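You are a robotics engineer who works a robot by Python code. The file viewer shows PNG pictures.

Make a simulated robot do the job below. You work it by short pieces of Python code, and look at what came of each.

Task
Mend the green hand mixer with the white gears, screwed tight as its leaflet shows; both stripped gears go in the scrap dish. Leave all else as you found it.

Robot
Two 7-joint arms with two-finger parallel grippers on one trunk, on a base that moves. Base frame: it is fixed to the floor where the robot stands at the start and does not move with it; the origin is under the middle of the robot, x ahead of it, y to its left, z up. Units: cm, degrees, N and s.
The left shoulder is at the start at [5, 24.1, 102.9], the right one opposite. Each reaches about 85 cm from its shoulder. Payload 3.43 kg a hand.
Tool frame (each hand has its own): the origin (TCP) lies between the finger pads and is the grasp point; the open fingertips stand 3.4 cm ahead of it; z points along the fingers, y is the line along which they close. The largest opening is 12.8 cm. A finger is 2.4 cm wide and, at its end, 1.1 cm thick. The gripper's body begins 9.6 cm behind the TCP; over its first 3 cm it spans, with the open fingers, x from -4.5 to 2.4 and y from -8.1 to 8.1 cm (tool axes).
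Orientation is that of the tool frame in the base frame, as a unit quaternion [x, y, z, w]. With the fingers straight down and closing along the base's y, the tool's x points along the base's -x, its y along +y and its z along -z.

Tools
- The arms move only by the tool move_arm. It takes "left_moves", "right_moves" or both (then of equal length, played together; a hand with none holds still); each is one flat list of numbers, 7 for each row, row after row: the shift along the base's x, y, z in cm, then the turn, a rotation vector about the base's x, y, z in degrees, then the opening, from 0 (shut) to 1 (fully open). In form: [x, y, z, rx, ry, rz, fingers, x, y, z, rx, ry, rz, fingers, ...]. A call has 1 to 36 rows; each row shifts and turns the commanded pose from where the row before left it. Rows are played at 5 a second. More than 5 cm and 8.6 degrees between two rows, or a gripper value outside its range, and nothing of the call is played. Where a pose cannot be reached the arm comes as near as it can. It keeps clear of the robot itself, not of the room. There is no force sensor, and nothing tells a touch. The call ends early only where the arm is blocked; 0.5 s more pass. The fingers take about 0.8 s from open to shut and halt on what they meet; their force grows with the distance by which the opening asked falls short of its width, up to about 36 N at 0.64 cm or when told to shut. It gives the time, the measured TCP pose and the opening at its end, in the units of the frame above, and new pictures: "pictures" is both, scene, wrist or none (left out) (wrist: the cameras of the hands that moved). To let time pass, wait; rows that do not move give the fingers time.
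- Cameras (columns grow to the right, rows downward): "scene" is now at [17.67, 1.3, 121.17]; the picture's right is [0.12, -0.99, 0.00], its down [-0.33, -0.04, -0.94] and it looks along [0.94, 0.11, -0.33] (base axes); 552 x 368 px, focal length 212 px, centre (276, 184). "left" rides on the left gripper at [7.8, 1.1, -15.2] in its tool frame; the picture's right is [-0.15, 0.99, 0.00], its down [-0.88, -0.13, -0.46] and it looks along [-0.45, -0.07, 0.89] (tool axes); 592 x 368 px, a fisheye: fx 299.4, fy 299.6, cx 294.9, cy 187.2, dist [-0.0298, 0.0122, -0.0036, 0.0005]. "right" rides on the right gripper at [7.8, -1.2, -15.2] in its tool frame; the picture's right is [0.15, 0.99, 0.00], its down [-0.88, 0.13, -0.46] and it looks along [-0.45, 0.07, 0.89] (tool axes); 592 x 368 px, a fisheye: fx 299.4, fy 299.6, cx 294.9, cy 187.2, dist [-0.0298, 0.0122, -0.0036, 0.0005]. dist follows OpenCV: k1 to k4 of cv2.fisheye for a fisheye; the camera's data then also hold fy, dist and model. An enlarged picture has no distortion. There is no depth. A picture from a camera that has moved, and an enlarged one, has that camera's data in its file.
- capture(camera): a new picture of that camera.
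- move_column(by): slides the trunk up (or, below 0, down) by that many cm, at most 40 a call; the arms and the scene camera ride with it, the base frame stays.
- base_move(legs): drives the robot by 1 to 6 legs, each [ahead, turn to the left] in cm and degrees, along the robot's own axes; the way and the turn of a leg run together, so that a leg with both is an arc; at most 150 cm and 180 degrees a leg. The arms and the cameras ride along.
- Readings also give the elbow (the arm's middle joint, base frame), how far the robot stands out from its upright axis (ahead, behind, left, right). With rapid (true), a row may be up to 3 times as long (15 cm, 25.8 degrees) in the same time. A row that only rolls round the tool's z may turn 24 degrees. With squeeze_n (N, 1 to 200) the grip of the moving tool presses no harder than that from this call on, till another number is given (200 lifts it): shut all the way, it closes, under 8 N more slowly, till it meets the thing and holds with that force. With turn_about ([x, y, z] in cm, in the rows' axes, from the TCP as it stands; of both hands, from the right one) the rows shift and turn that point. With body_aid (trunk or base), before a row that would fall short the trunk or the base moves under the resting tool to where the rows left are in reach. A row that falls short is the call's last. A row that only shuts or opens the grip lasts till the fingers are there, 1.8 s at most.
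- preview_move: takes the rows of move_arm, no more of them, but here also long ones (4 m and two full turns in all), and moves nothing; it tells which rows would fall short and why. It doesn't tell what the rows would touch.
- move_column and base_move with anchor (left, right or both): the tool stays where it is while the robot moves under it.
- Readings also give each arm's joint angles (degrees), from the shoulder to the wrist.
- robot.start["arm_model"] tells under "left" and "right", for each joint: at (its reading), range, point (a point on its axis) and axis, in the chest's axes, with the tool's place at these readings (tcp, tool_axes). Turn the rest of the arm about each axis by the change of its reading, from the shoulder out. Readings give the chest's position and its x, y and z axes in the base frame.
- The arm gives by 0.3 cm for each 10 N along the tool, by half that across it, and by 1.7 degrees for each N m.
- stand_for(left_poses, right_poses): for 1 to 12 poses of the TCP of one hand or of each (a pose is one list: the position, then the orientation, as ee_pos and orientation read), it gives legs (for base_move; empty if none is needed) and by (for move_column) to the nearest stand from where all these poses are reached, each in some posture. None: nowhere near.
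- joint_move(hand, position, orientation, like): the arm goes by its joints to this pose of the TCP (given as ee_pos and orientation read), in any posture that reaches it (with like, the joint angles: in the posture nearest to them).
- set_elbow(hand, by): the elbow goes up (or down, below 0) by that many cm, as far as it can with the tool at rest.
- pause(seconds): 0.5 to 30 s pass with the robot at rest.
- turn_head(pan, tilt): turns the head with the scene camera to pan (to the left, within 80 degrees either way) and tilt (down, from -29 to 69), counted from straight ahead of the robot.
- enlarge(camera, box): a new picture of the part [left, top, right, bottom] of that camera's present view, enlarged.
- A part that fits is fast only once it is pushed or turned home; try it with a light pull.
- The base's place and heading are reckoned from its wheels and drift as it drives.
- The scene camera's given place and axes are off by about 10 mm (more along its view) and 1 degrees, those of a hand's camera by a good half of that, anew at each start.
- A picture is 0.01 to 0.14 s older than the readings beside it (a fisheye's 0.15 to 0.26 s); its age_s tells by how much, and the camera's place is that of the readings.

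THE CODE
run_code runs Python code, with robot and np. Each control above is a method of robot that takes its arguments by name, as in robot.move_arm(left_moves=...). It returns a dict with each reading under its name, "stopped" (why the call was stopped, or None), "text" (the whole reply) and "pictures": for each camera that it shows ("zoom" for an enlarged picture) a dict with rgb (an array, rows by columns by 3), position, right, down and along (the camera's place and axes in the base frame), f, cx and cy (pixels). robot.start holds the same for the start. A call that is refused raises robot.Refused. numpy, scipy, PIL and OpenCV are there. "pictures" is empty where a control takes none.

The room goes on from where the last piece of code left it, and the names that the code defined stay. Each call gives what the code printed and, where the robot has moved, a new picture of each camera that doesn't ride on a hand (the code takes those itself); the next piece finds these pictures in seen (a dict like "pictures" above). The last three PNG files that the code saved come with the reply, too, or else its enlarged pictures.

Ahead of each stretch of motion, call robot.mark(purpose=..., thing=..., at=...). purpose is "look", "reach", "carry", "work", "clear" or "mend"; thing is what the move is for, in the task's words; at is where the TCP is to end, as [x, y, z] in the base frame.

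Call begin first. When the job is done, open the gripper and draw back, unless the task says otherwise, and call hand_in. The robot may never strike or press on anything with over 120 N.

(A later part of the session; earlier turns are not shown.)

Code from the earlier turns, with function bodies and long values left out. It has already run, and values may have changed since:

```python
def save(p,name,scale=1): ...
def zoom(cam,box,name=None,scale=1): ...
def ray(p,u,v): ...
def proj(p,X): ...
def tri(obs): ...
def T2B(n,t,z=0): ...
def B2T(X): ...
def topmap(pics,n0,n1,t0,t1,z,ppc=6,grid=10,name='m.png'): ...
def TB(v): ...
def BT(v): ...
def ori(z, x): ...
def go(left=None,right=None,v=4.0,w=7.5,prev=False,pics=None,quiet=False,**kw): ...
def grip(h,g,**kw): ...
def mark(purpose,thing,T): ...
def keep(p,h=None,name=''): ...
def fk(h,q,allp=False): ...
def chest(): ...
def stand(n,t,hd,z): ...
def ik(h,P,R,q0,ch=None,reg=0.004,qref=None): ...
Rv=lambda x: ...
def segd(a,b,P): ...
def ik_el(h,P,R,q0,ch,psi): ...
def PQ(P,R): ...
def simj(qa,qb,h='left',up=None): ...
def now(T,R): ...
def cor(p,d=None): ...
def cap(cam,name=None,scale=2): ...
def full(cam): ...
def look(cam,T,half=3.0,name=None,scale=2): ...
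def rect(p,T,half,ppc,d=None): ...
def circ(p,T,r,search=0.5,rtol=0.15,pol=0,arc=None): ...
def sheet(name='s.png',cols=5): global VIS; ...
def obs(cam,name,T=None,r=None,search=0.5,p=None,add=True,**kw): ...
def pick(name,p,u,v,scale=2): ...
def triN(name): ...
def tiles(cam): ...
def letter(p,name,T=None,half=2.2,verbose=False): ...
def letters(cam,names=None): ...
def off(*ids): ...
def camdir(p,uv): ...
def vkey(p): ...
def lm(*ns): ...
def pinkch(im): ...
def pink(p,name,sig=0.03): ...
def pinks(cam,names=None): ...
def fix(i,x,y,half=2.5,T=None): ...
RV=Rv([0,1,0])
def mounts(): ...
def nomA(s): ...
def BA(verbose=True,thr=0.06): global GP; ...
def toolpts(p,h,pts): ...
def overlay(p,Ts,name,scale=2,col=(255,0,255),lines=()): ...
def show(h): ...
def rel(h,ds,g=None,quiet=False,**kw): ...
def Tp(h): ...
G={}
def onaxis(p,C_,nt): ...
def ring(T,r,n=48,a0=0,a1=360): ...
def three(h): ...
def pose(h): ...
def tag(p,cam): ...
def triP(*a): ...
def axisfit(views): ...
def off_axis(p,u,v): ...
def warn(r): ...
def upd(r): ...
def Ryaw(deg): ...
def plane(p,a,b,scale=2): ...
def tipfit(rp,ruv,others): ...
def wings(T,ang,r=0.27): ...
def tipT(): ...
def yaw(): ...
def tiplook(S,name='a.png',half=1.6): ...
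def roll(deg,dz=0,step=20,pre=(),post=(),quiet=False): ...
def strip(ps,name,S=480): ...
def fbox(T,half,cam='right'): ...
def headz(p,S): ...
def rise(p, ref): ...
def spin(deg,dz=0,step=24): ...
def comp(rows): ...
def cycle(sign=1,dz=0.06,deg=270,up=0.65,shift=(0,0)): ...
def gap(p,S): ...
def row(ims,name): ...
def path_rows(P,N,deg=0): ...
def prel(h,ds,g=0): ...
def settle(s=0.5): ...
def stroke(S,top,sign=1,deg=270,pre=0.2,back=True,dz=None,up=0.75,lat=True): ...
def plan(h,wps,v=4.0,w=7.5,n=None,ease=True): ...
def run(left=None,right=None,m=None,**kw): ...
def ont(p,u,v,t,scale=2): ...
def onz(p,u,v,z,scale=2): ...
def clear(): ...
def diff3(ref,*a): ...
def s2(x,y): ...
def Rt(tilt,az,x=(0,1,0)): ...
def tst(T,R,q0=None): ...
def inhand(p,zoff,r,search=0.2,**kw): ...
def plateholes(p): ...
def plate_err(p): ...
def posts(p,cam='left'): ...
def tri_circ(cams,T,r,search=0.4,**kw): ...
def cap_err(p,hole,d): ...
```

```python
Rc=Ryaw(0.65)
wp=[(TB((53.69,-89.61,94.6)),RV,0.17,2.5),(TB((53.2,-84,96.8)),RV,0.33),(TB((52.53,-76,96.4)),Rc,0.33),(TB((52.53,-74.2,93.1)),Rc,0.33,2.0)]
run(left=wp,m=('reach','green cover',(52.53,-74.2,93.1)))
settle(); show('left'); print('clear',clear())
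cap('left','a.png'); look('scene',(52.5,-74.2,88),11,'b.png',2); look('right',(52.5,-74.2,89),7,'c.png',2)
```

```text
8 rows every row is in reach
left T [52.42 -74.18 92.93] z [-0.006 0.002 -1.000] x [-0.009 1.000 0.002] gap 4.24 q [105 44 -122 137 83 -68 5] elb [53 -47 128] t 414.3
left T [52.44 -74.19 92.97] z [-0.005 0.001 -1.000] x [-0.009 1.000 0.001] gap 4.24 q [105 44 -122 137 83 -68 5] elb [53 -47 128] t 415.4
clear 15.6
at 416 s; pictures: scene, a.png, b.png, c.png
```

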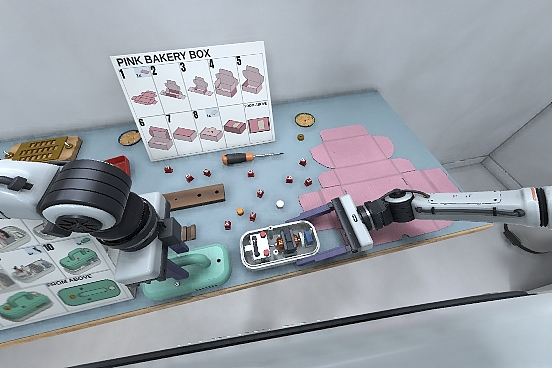

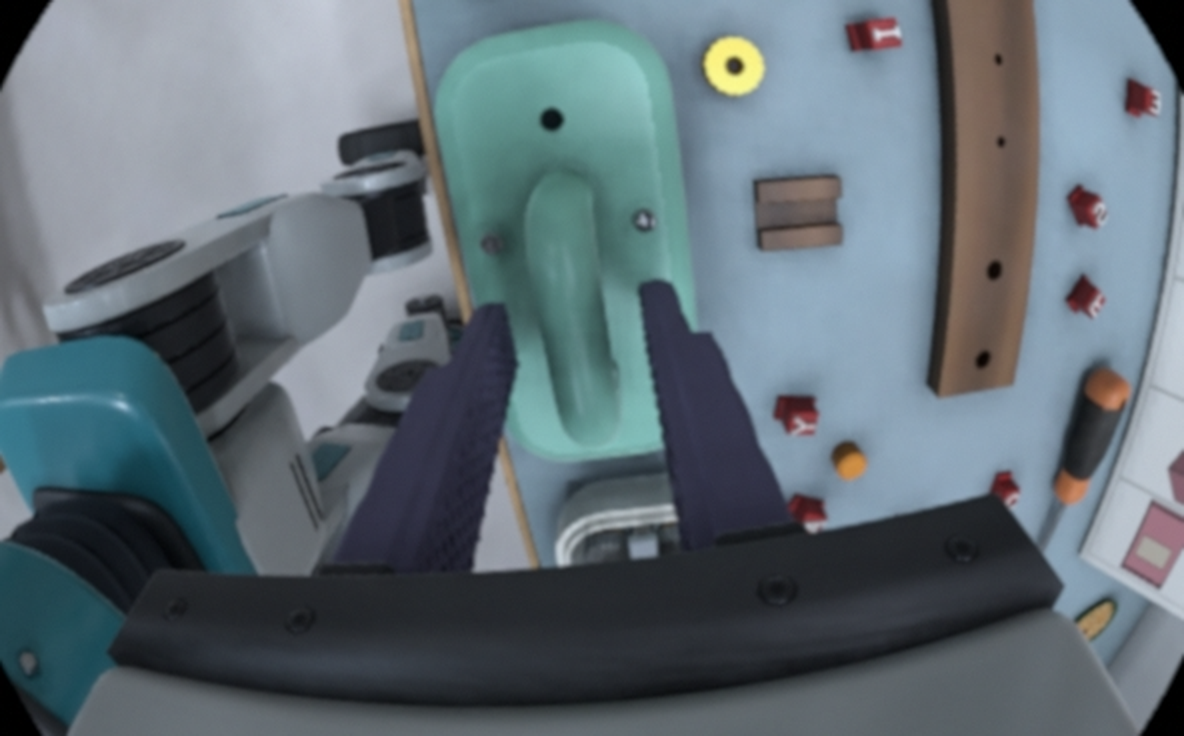

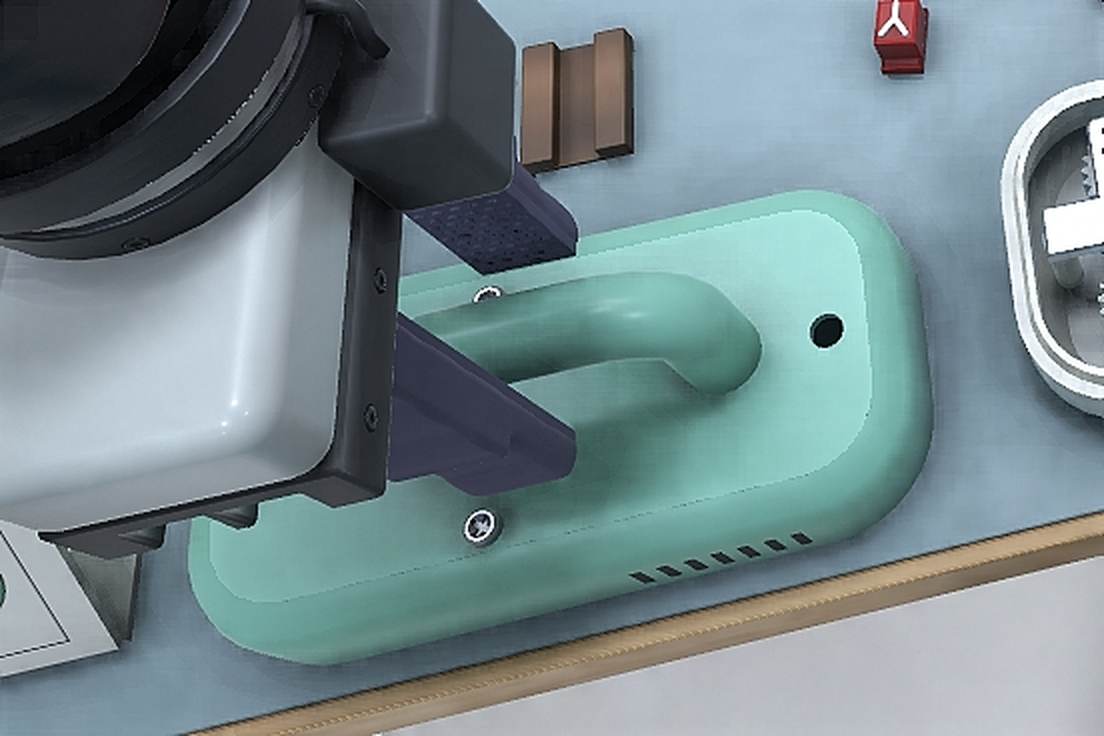

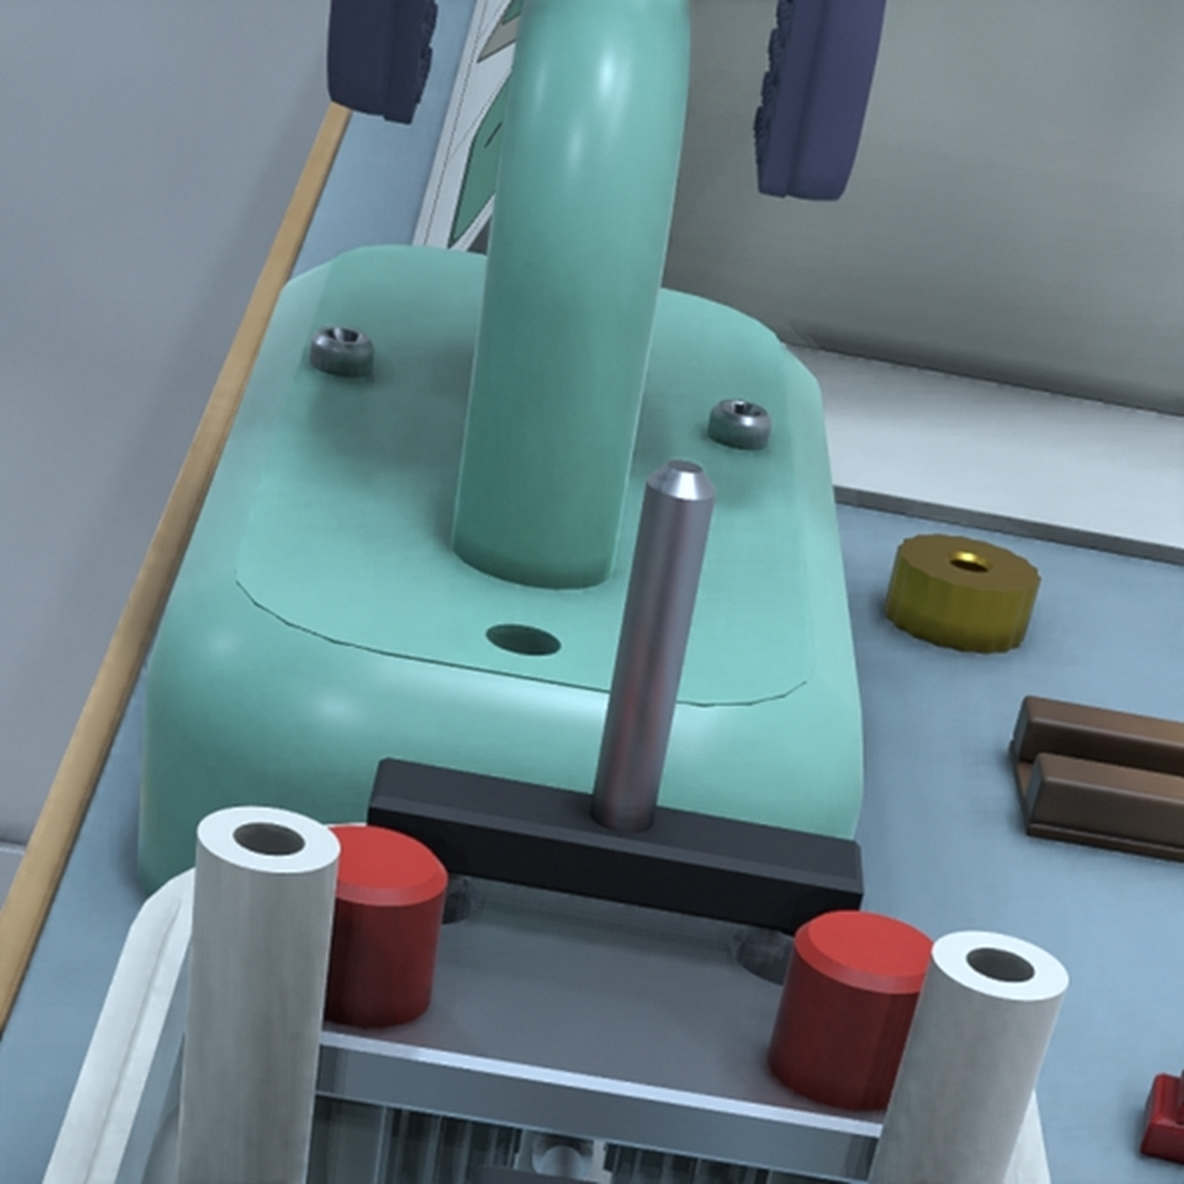

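```python
VIS=[]
print('rod',tri_circ(['scene','right'],(53.6,-89.7,90.4),0.15,0.3,rtol=0.15))
print('sw',tri_circ(['scene','right'],(53.63,-102.8,90.09),0.15,0.3,rtol=0.15))
print('pn',tri_circ(['scene','right'],(50.74,-93.76,88.69),0.27,0.3,rtol=0.06,pol=1))
print('pf',tri_circ(['scene','right'],(56.55,-93.72,88.69),0.27,0.3,rtol=0.06,pol=1))
h0=obs('left','x',(52.44,-67.57,85.67),0.455,0.4,add=False); s0=obs('scene','x',(52.57,-80.81,85.67),0.455,0.4,add=False)
grip('left',0.0); settle(); show('left')
h1=obs('left','x',(52.44,-67.57,85.67),0.455,0.4,add=False); s1=obs('scene','x',(52.57,-80.81,85.67),0.455,0.4,add=False)
sheet('c.png')
```

```text
181 scene c [ 53.74 -89.62  90.4 ] r 0.154 s 5.77
181 right c [ 53.65 -89.69  90.4 ] r 0.102 s 3.26
rod (array([ 53.7 , -89.63,  90.4 ]), [0.04, 0.04])
181 scene c [  53.81 -102.87   90.09] r 0.156 s 5.53
181 right c [  53.72 -102.52   90.09] r 0.154 s 3.6
sw (array([  53.7 , -102.82,   90.31]), [0.02, 0.02])
181 scene c [ 50.82 -93.82  88.69] r 0.278 s 5.81
181 right c [ 50.74 -93.71  88.69] r 0.279 s 6.34
pn (array([ 50.77, -93.83,  88.75]), [0.02, 0.02])
181 scene c [ 56.63 -93.83  88.69] r 0.277 s 6.29
181 right c [ 56.57 -93.7   88.69] r 0.279 s 6.24
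pf (array([ 56.57, -93.82,  88.76]), [0.03, 0.03])
181 left x [ 52.34 -67.63  85.67] r 0.459 s 5.5
181 scene x [ 52.61 -80.8   85.67] r 0.459 s 6.56
left gap 1.99 None
left T [52.45 -74.25 93.00] z [-0.004 0.001 -1.000] x [-0.010 1.000 0.001] gap 1.99 q [105 44 -122 137 83 -68 5] elb [53 -47 128] t 417.5
181 left x [ 52.34 -67.68  85.67] r 0.46 s 5.62
181 scene x [ 52.62 -80.8   85.67] r 0.46 s 6.59
at 418 s; pictures: scene, c.png
```

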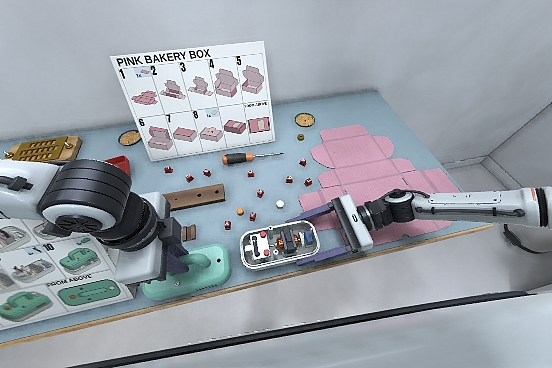

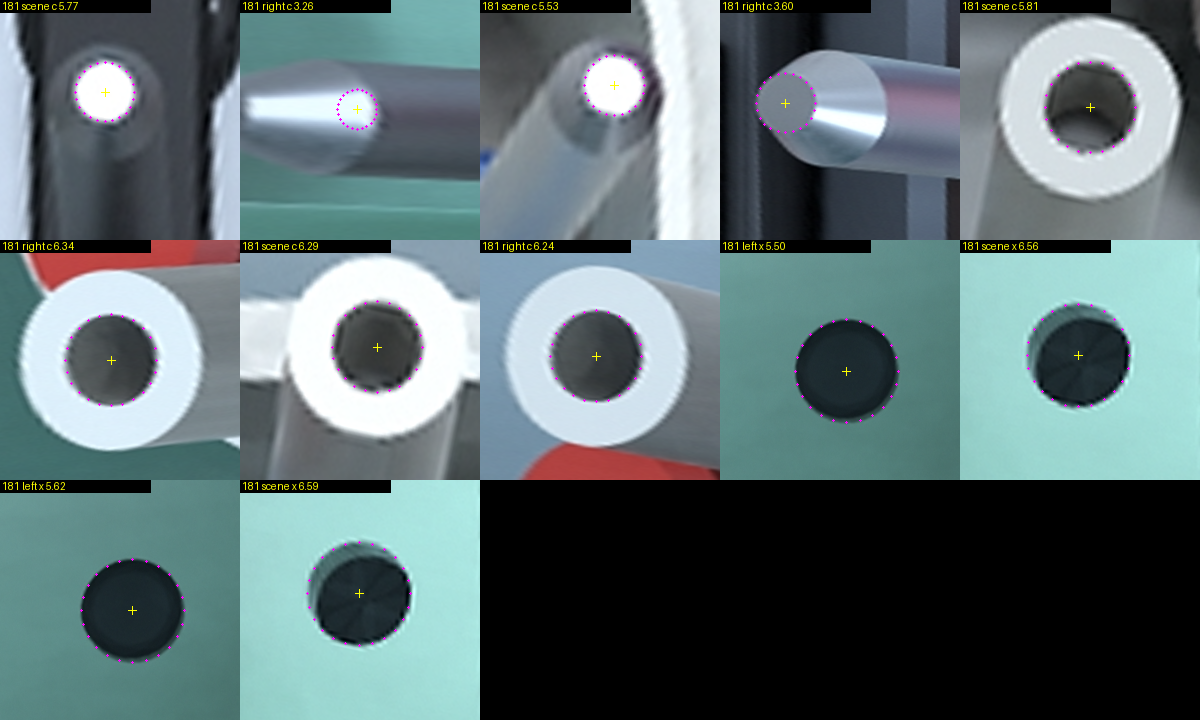

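```python
G['cover2']=pose('left')
Rc2=Ryaw(-0.1)
wl=[(TB((52.47,-74.25,96.0)),Rc,0.0,2.5),(TB((52.6,-75.2,101.6)),Rc,0.0,3.2),(TB((53.0,-82,102.8)),Rc2,0.0,3.5),(TB((53.6,-93,102.7)),Rc2,0.0,3.5),(TB((53.64,-96.3,101.9)),Rc2,0.0,2.2),(TB((53.64,-96.3,98.6)),Rc2,0.0,1.6)]
wr=[(None,None,0.82)]
run(left=wl,right=wr,m=('carry','green cover',(53.64,-96.3,96.3)))
settle(); show('left'); show('right')
P=Tp('left'); ztop=85.67+P[2]-93.0
VIS=[]
h=obs('left','hole',(P[0]-0.03,P[1]+6.57,ztop),0.455,0.4,add=False)
s=obs('scene','hole',(53.72,-102.87,ztop),0.455,0.5,add=False)
look('left',(53.64,-89.65,ztop),1.5,'a.png',2); look('scene',(53.7,-100,90),7,'b.png',2); cap('right','c.png')
print(ztop)
```

```text
13 rows every row is in reach
left T [53.68 -96.09 98.61] z [0.003 0.001 -1.000] x [0.000 1.000 0.001] gap 1.99 q [109 2 -107 107 104 -69 13] elb [58 -68 132] t 420.7
right T [53.65 -101.69 84.53] z [-0.003 0.943 -0.333] x [-0.003 0.333 0.943] gap 10.45 q [56 59 -106 99 -12 40 -130] elb [38 -140 112] t 420.7
left T [53.70 -96.08 98.63] z [0.003 0.001 -1.000] x [0.000 1.000 0.001] gap 1.99 q [109 2 -107 107 104 -69 13] elb [58 -68 132] t 421.2
right T [53.65 -101.67 84.53] z [-0.003 0.943 -0.333] x [-0.002 0.333 0.943] gap 10.45 q [56 59 -106 99 -12 40 -129] elb [38 -140 112] t 421.2
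181 left hole [ 53.73 -89.51  91.3 ] r 0.447 s 6.26
181 scene hole [  53.82 -102.83   91.3 ] r 0.462 s 3.01
91.29676833705568
at 421 s; pictures: scene, a.png, b.png, c.png
```

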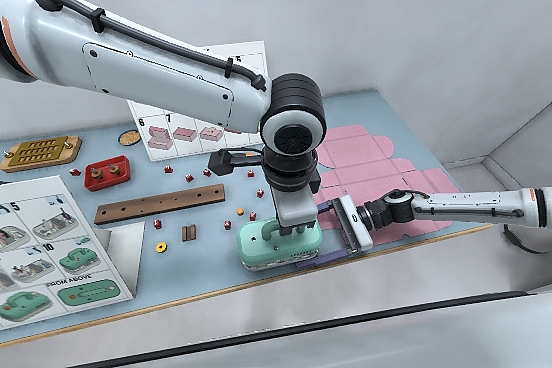

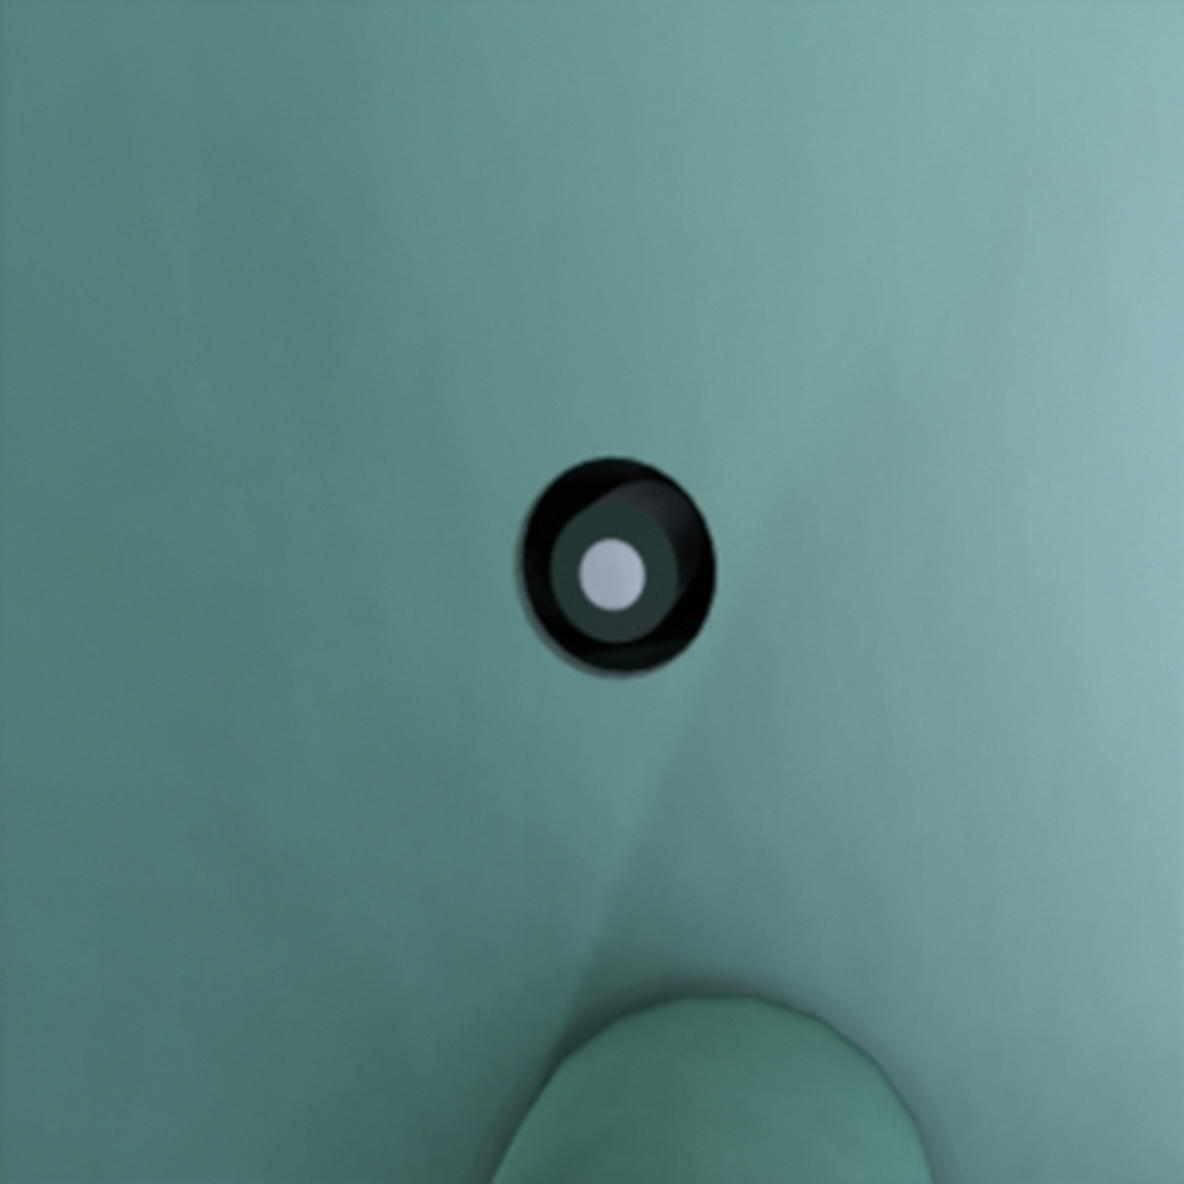

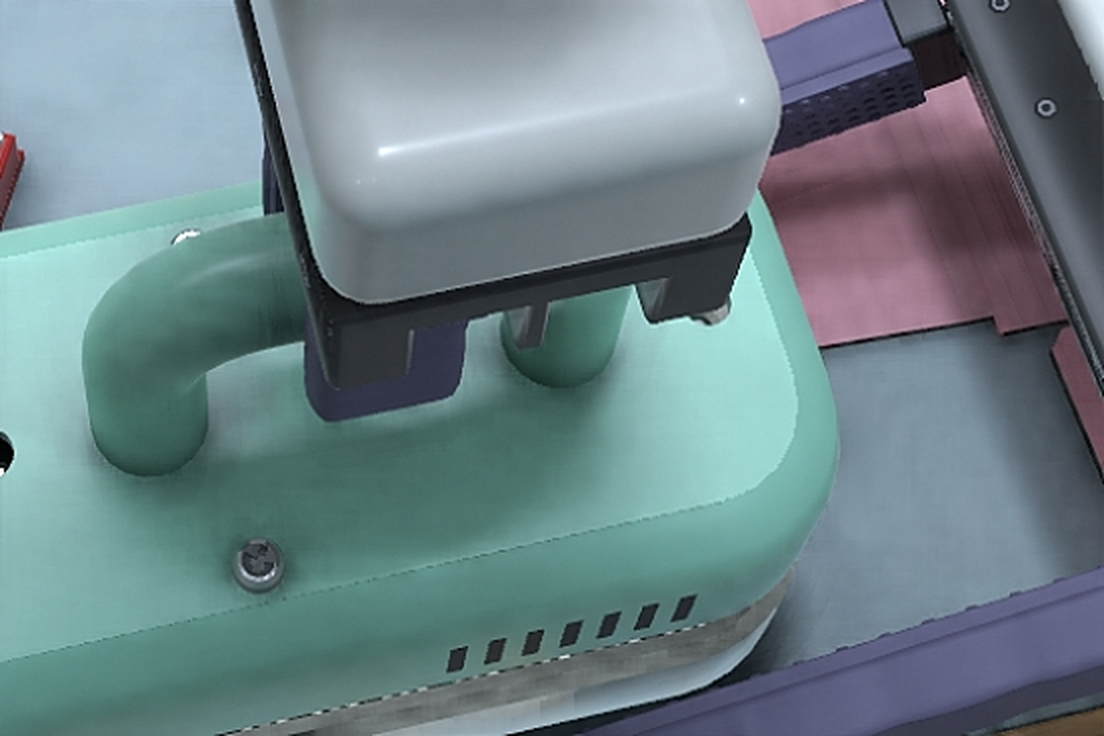

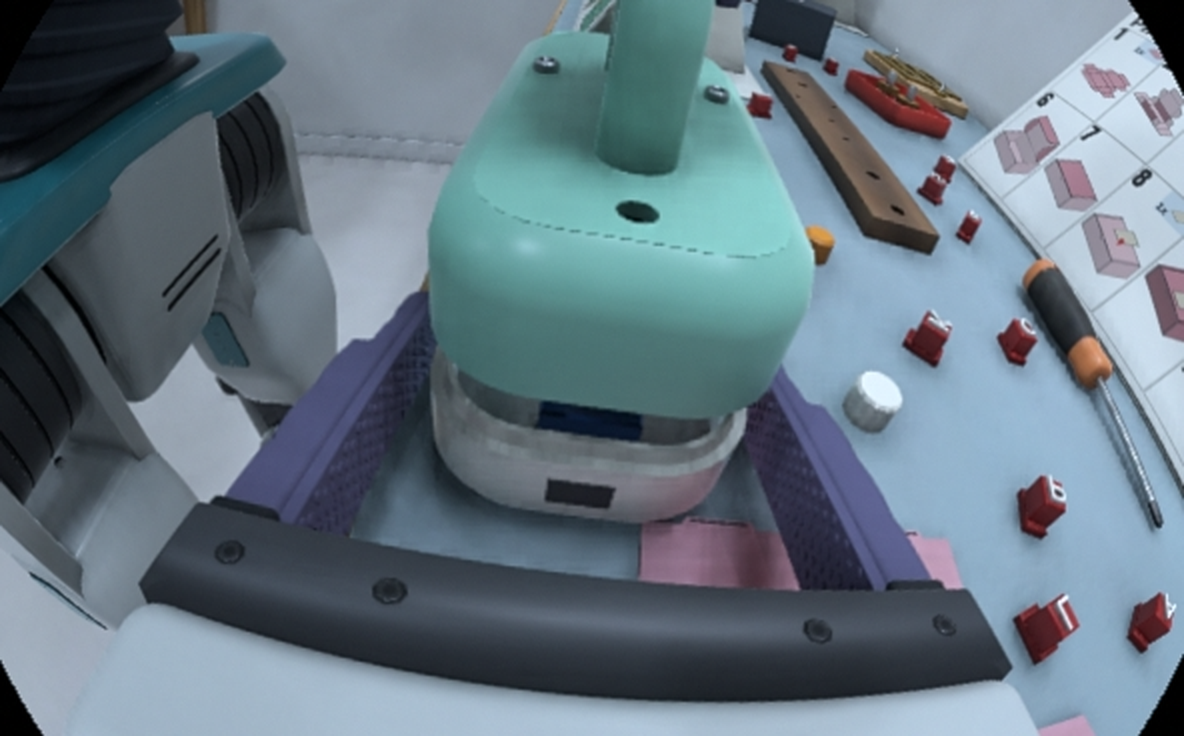

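```python
VIS=[]
p=look('left',(53.64,-89.65,ztop),1.5)
h=obs('left','hole',(53.7,-89.5,ztop),0.455,0.3,add=False,p=p)
r_=obs('left','rod',(53.7,-89.6,90.4),0.15,0.2,add=False,p=p,pol=-1)
print(tri_circ(['scene','left'],(53.73,-89.5,ztop),0.455,0.3))
print('sw hole by right'); obs('right','hole',(53.7,-102.8,ztop),0.455,0.5,add=False)
print('screws'); print(tri_circ(['scene','left'],(50.8,-93.7,ztop+0.4),0.3,0.3))
obs('left','sf',(56.6,-93.7,ztop+0.2),0.48,0.3,add=False); obs('left','sn',(50.8,-93.7,ztop+0.2),0.48,0.3,add=False)
sheet('c.png')
look('right',(53.64,-104,87),6,'a.png',2); look('scene',(49.5,-96,87),11,'b.png',2)
```

```text
181 left hole [ 53.73 -89.51  91.3 ] r 0.447 s 6.23
181 left rod [ 53.63 -89.58  90.4 ] r 0.153 s 5.07
181 scene c [ 53.8  -89.56  91.3 ] r 0.462 s 6.37
181 left c [ 53.73 -89.51  91.3 ] r 0.447 s 6.13
(array([ 53.75, -89.53,  91.43]), [0.03, 0.03])
sw hole by right
181 right hole [  53.76 -102.62   91.3 ] r 0.464 s 7.6
screws
181 scene c [ 50.81 -93.8   91.7 ] r 0.288 s 3.79
181 left c [ 50.71 -93.76  91.7 ] r 0.287 s 3.58
(array([ 50.75, -93.76,  91.83]), [0.03, 0.03])
181 left sf [ 56.43 -93.86  91.5 ] r 0.418 s 2.98
181 left sn [ 50.77 -93.71  91.5 ] r 0.415 s 2.79
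at 421 s; pictures: c.png, a.png, b.png
```

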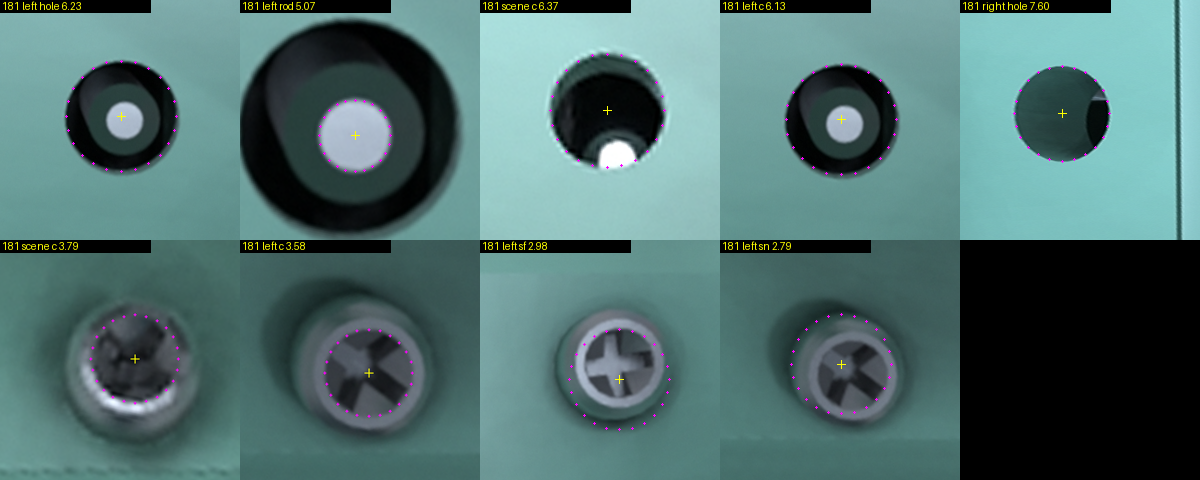

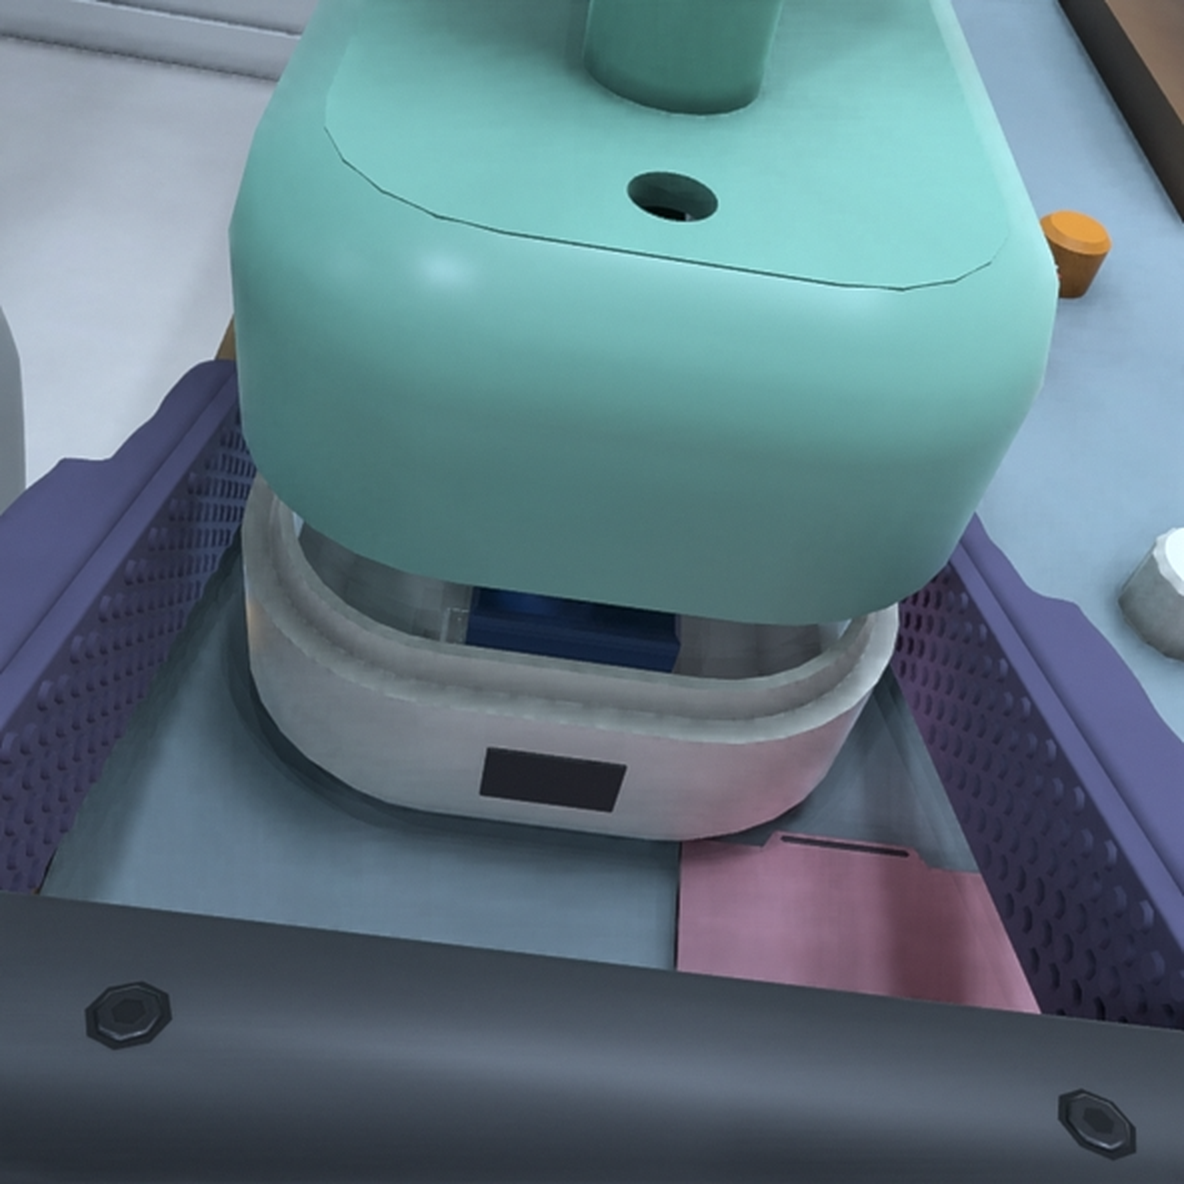

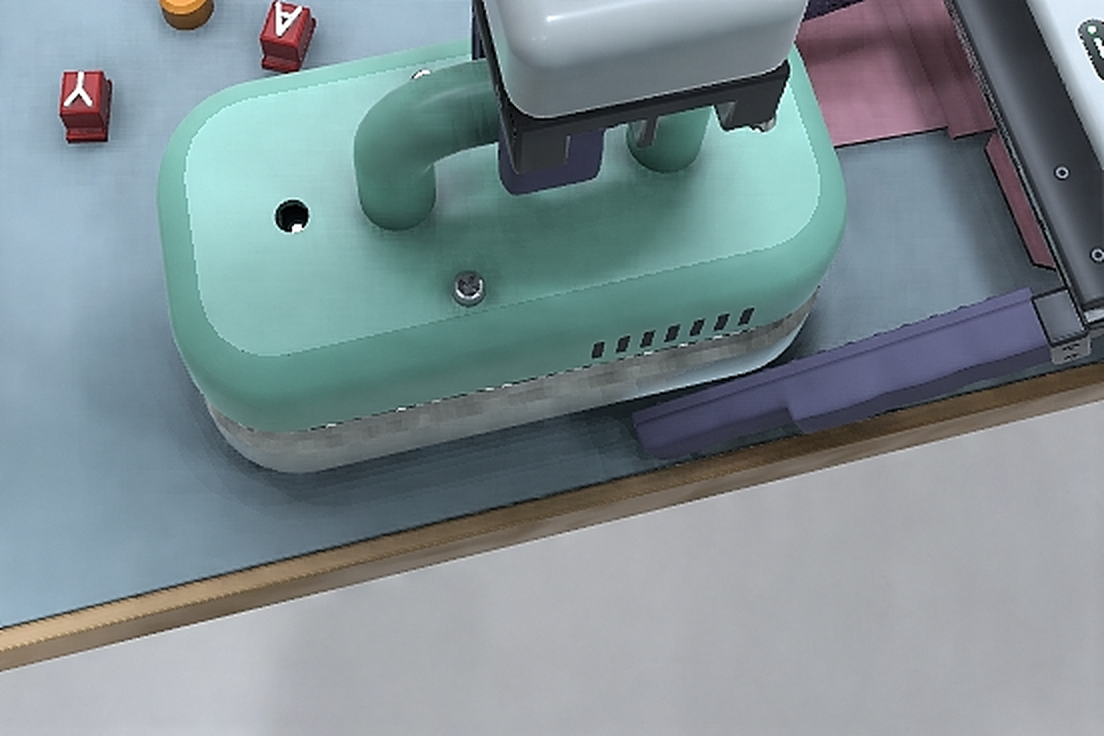

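```python
rel('left',[(-0.04,-0.09,-0.3,0,0.4,0),(0,0,-0.5),(0,0,-0.55),(0,0,-0.35),(0,0,0)])
settle(); show('left')
P=Tp('left'); ztop=85.67+P[2]-93.0; print(ztop)
VIS=[]
p=look('left',(53.64,-89.65,ztop),1.5)
h=obs('left','hole',(53.65,-89.6,ztop),0.455,0.3,add=False,p=p)
r_=obs('left','rod',(53.65,-89.6,90.4),0.15,0.2,add=False,p=p,pol=-1)
obs('scene','hole',(53.72,-89.63,ztop),0.455,0.3,add=False)
obs('right','hole',(53.7,-102.8,ztop),0.455,0.4,add=False,arc=(-80,80))
print(tri_circ(['scene','left'],(50.75,-93.8,ztop+0.45),0.29,0.25))
obs('left','sf',(56.55,-93.8,ztop+0.45),0.29,0.25,add=False)
sheet('c.png')
look('right',(53.64,-104,87),6,'a.png',2); look('scene',(49.5,-96,87),11,'b.png',2)
```

```text
left T [53.68 -96.34 96.92] z [-0.005 0.003 -1.000] x [0.000 1.000 0.003] gap 1.99 q [107 1 -109 106 102 -68 14] elb [58 -69 131] t 422.6
left T [53.68 -96.34 96.92] z [-0.005 0.003 -1.000] x [-0.000 1.000 0.003] gap 1.99 q [107 1 -109 106 102 -68 14] elb [58 -69 131] t 423.1
89.59165564354754
181 left hole [ 53.64 -89.76  89.59] r 0.459 s 5.36
181 left rod [ 53.61 -89.68  90.4 ] r 0.152 s 3.41
181 scene hole [ 53.74 -89.7   89.59] r 0.461 s 5.6
181 right hole [  53.69 -102.86   89.59] r 0.46 s 8.1
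181 scene c [ 50.85 -93.82  90.04] r 0.28 s 3.25
181 left c [ 50.77 -93.87  90.04] r 0.287 s 3.5
(array([ 50.8 , -93.82,  90.21]), [0.01, 0.01])
181 left sf [ 56.58 -93.86  90.04] r 0.288 s 5.22
at 423 s; pictures: scene, c.png, a.png, b.png
```

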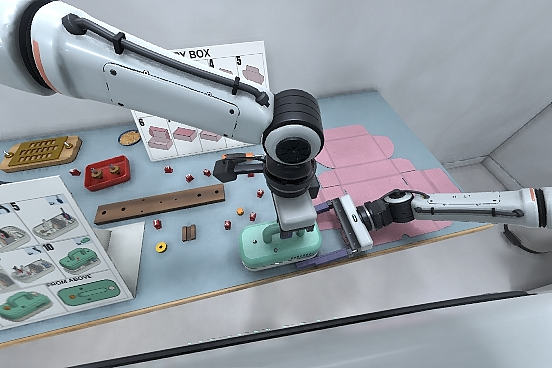

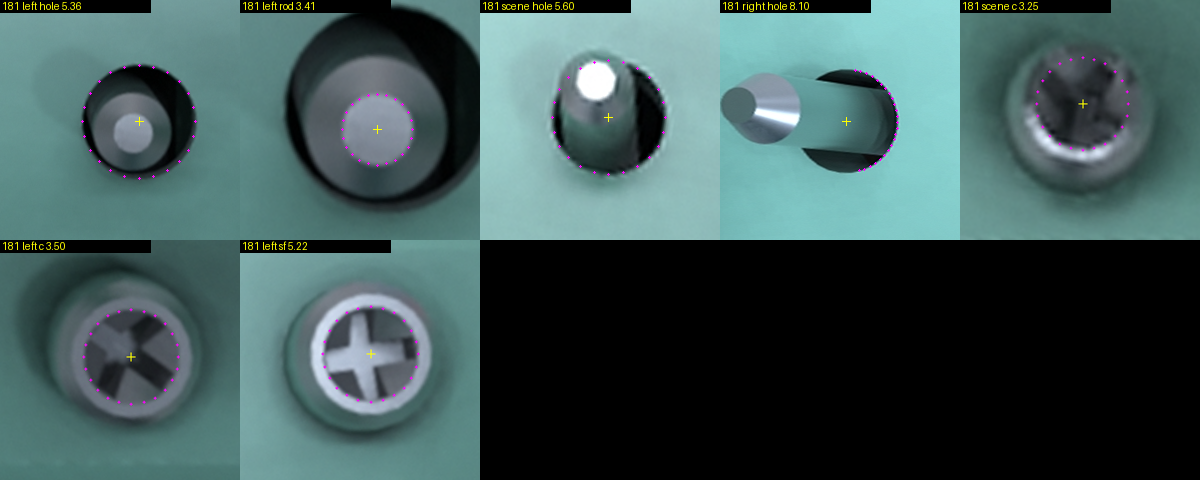

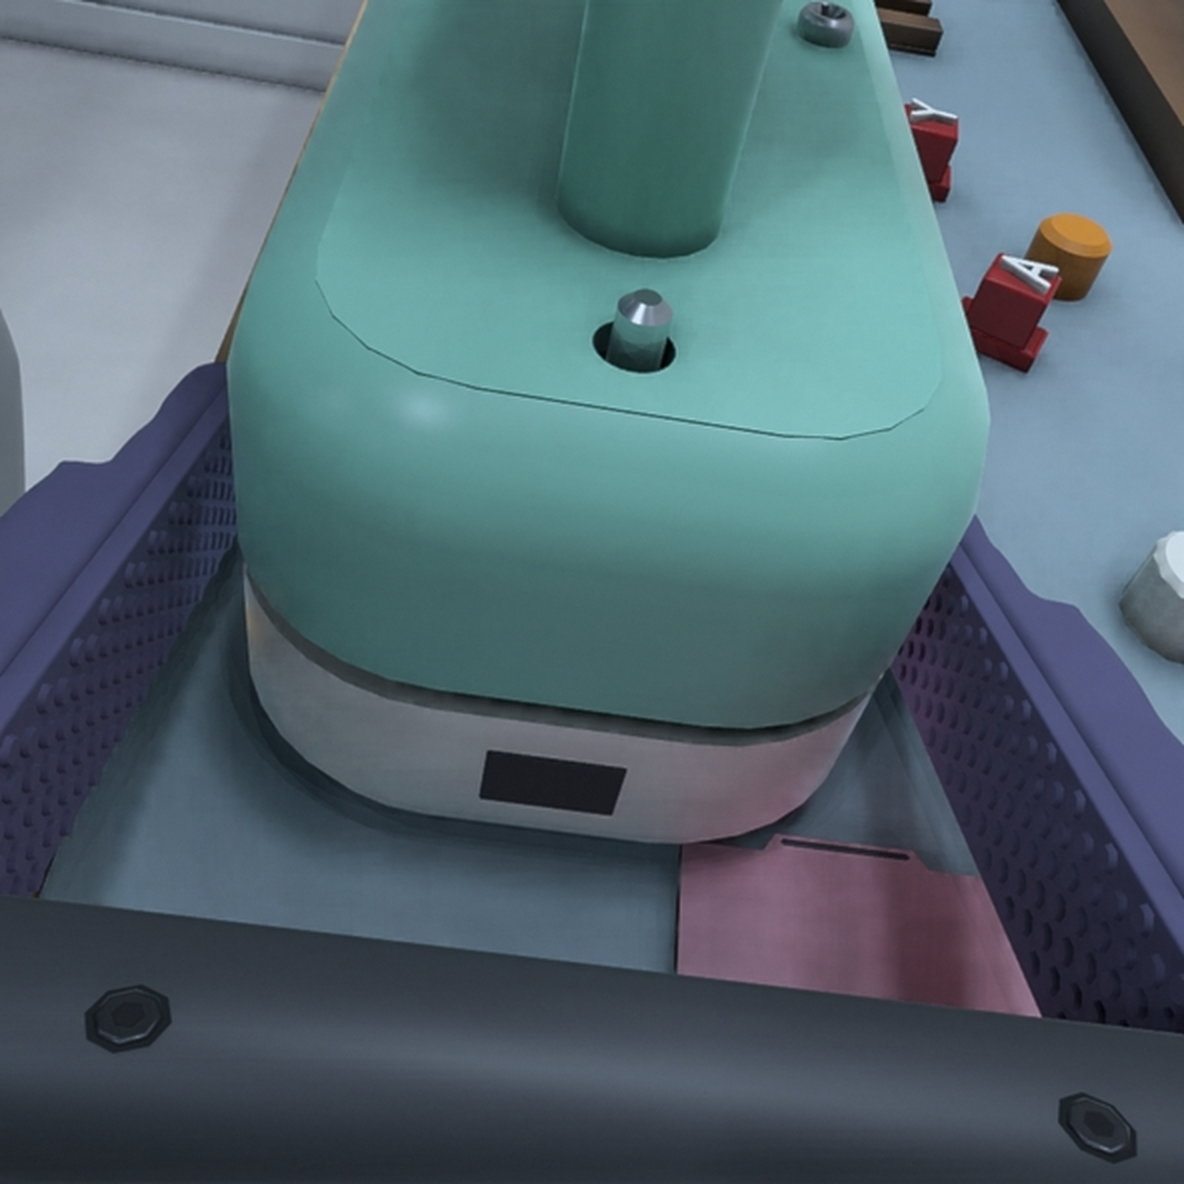

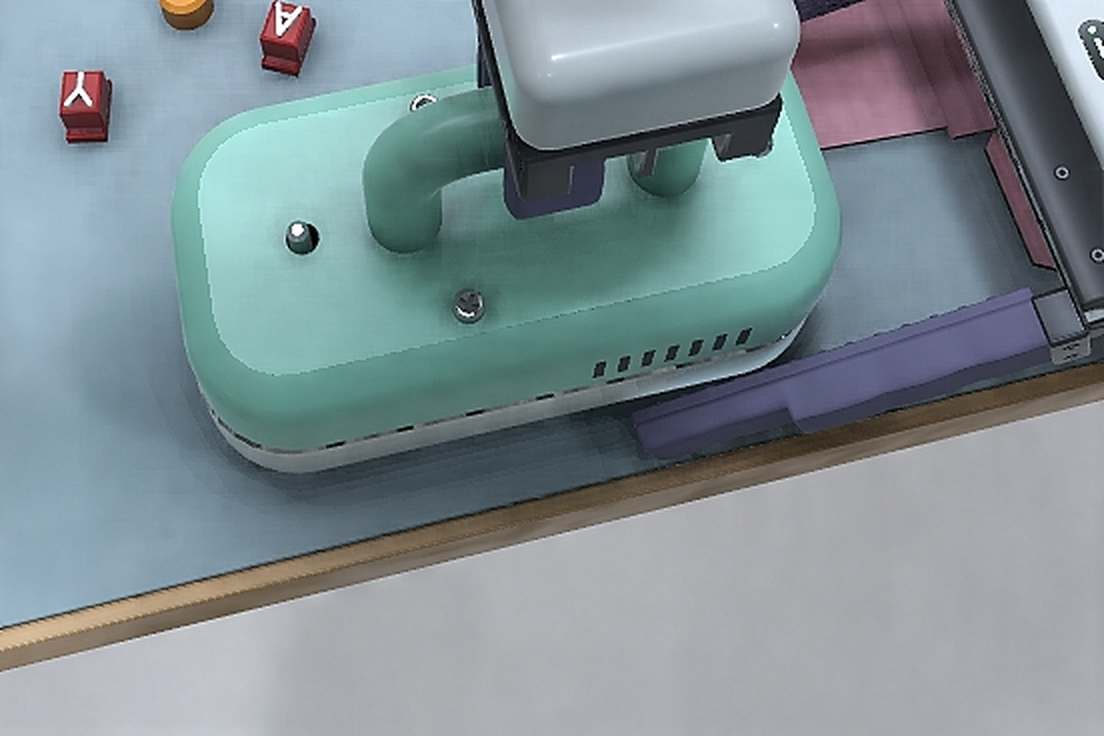

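```python
rel('left',[(-0.025,0.06,-0.1),(0,0,-0.25),(0,0,-0.25),(0,0,-0.15),(0,0,0)])
settle(); show('left')
P=Tp('left'); ztop=85.67+P[2]-93.0; print(ztop)
VIS=[]
p=look('left',(53.64,-89.65,ztop),1.5)
h=obs('left','hole',(53.65,-89.6,ztop),0.455,0.3,add=False,p=p)
r_=obs('left','rod',(53.65,-89.6,90.4),0.15,0.2,add=False,p=p,pol=-1)
obs('scene','hole',(53.72,-89.63,ztop),0.455,0.3,add=False,arc=(20,160))
obs('right','hole',(53.7,-102.8,ztop),0.455,0.4,add=False,arc=(-80,80))
print(tri_circ(['scene','left'],(50.75,-93.8,89.8),0.29,0.25))
obs('left','sf',(56.55,-93.8,89.8),0.29,0.25,add=False)
sheet('c.png')
look('right',(53.64,-104,87),6,'a.png',2); look('scene',(49.5,-96,87),11,'b.png',2)
```

```text
left T [53.65 -96.26 96.37] z [-0.003 0.002 -1.000] x [-0.001 1.000 0.002] gap 1.99 q [106 1 -109 106 102 -68 14] elb [59 -69 131] t 424.2
left T [53.65 -96.26 96.37] z [-0.003 0.002 -1.000] x [0.000 1.000 0.002] gap 1.99 q [106 1 -109 106 102 -68 14] elb [59 -69 131] t 424.7
89.0415635822066
181 left hole [ 53.63 -89.68  89.04] r 0.46 s 5.13
181 left rod [ 53.64 -89.58  90.4 ] r 0.152 s 3.42
181 scene hole [ 53.69 -89.7   89.04] r 0.468 s 5.66
181 right hole [  53.62 -102.81   89.04] r 0.464 s 7.81
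181 scene c [ 50.82 -93.81  89.8 ] r 0.284 s 3.69
181 left c [ 50.75 -93.81  89.8 ] r 0.288 s 3.43
(array([ 50.78, -93.8 ,  89.92]), [0.01, 0.01])
181 left sf [ 56.6  -93.81  89.8 ] r 0.29 s 4.96
at 425 s; pictures: scene, c.png, a.png, b.png
```

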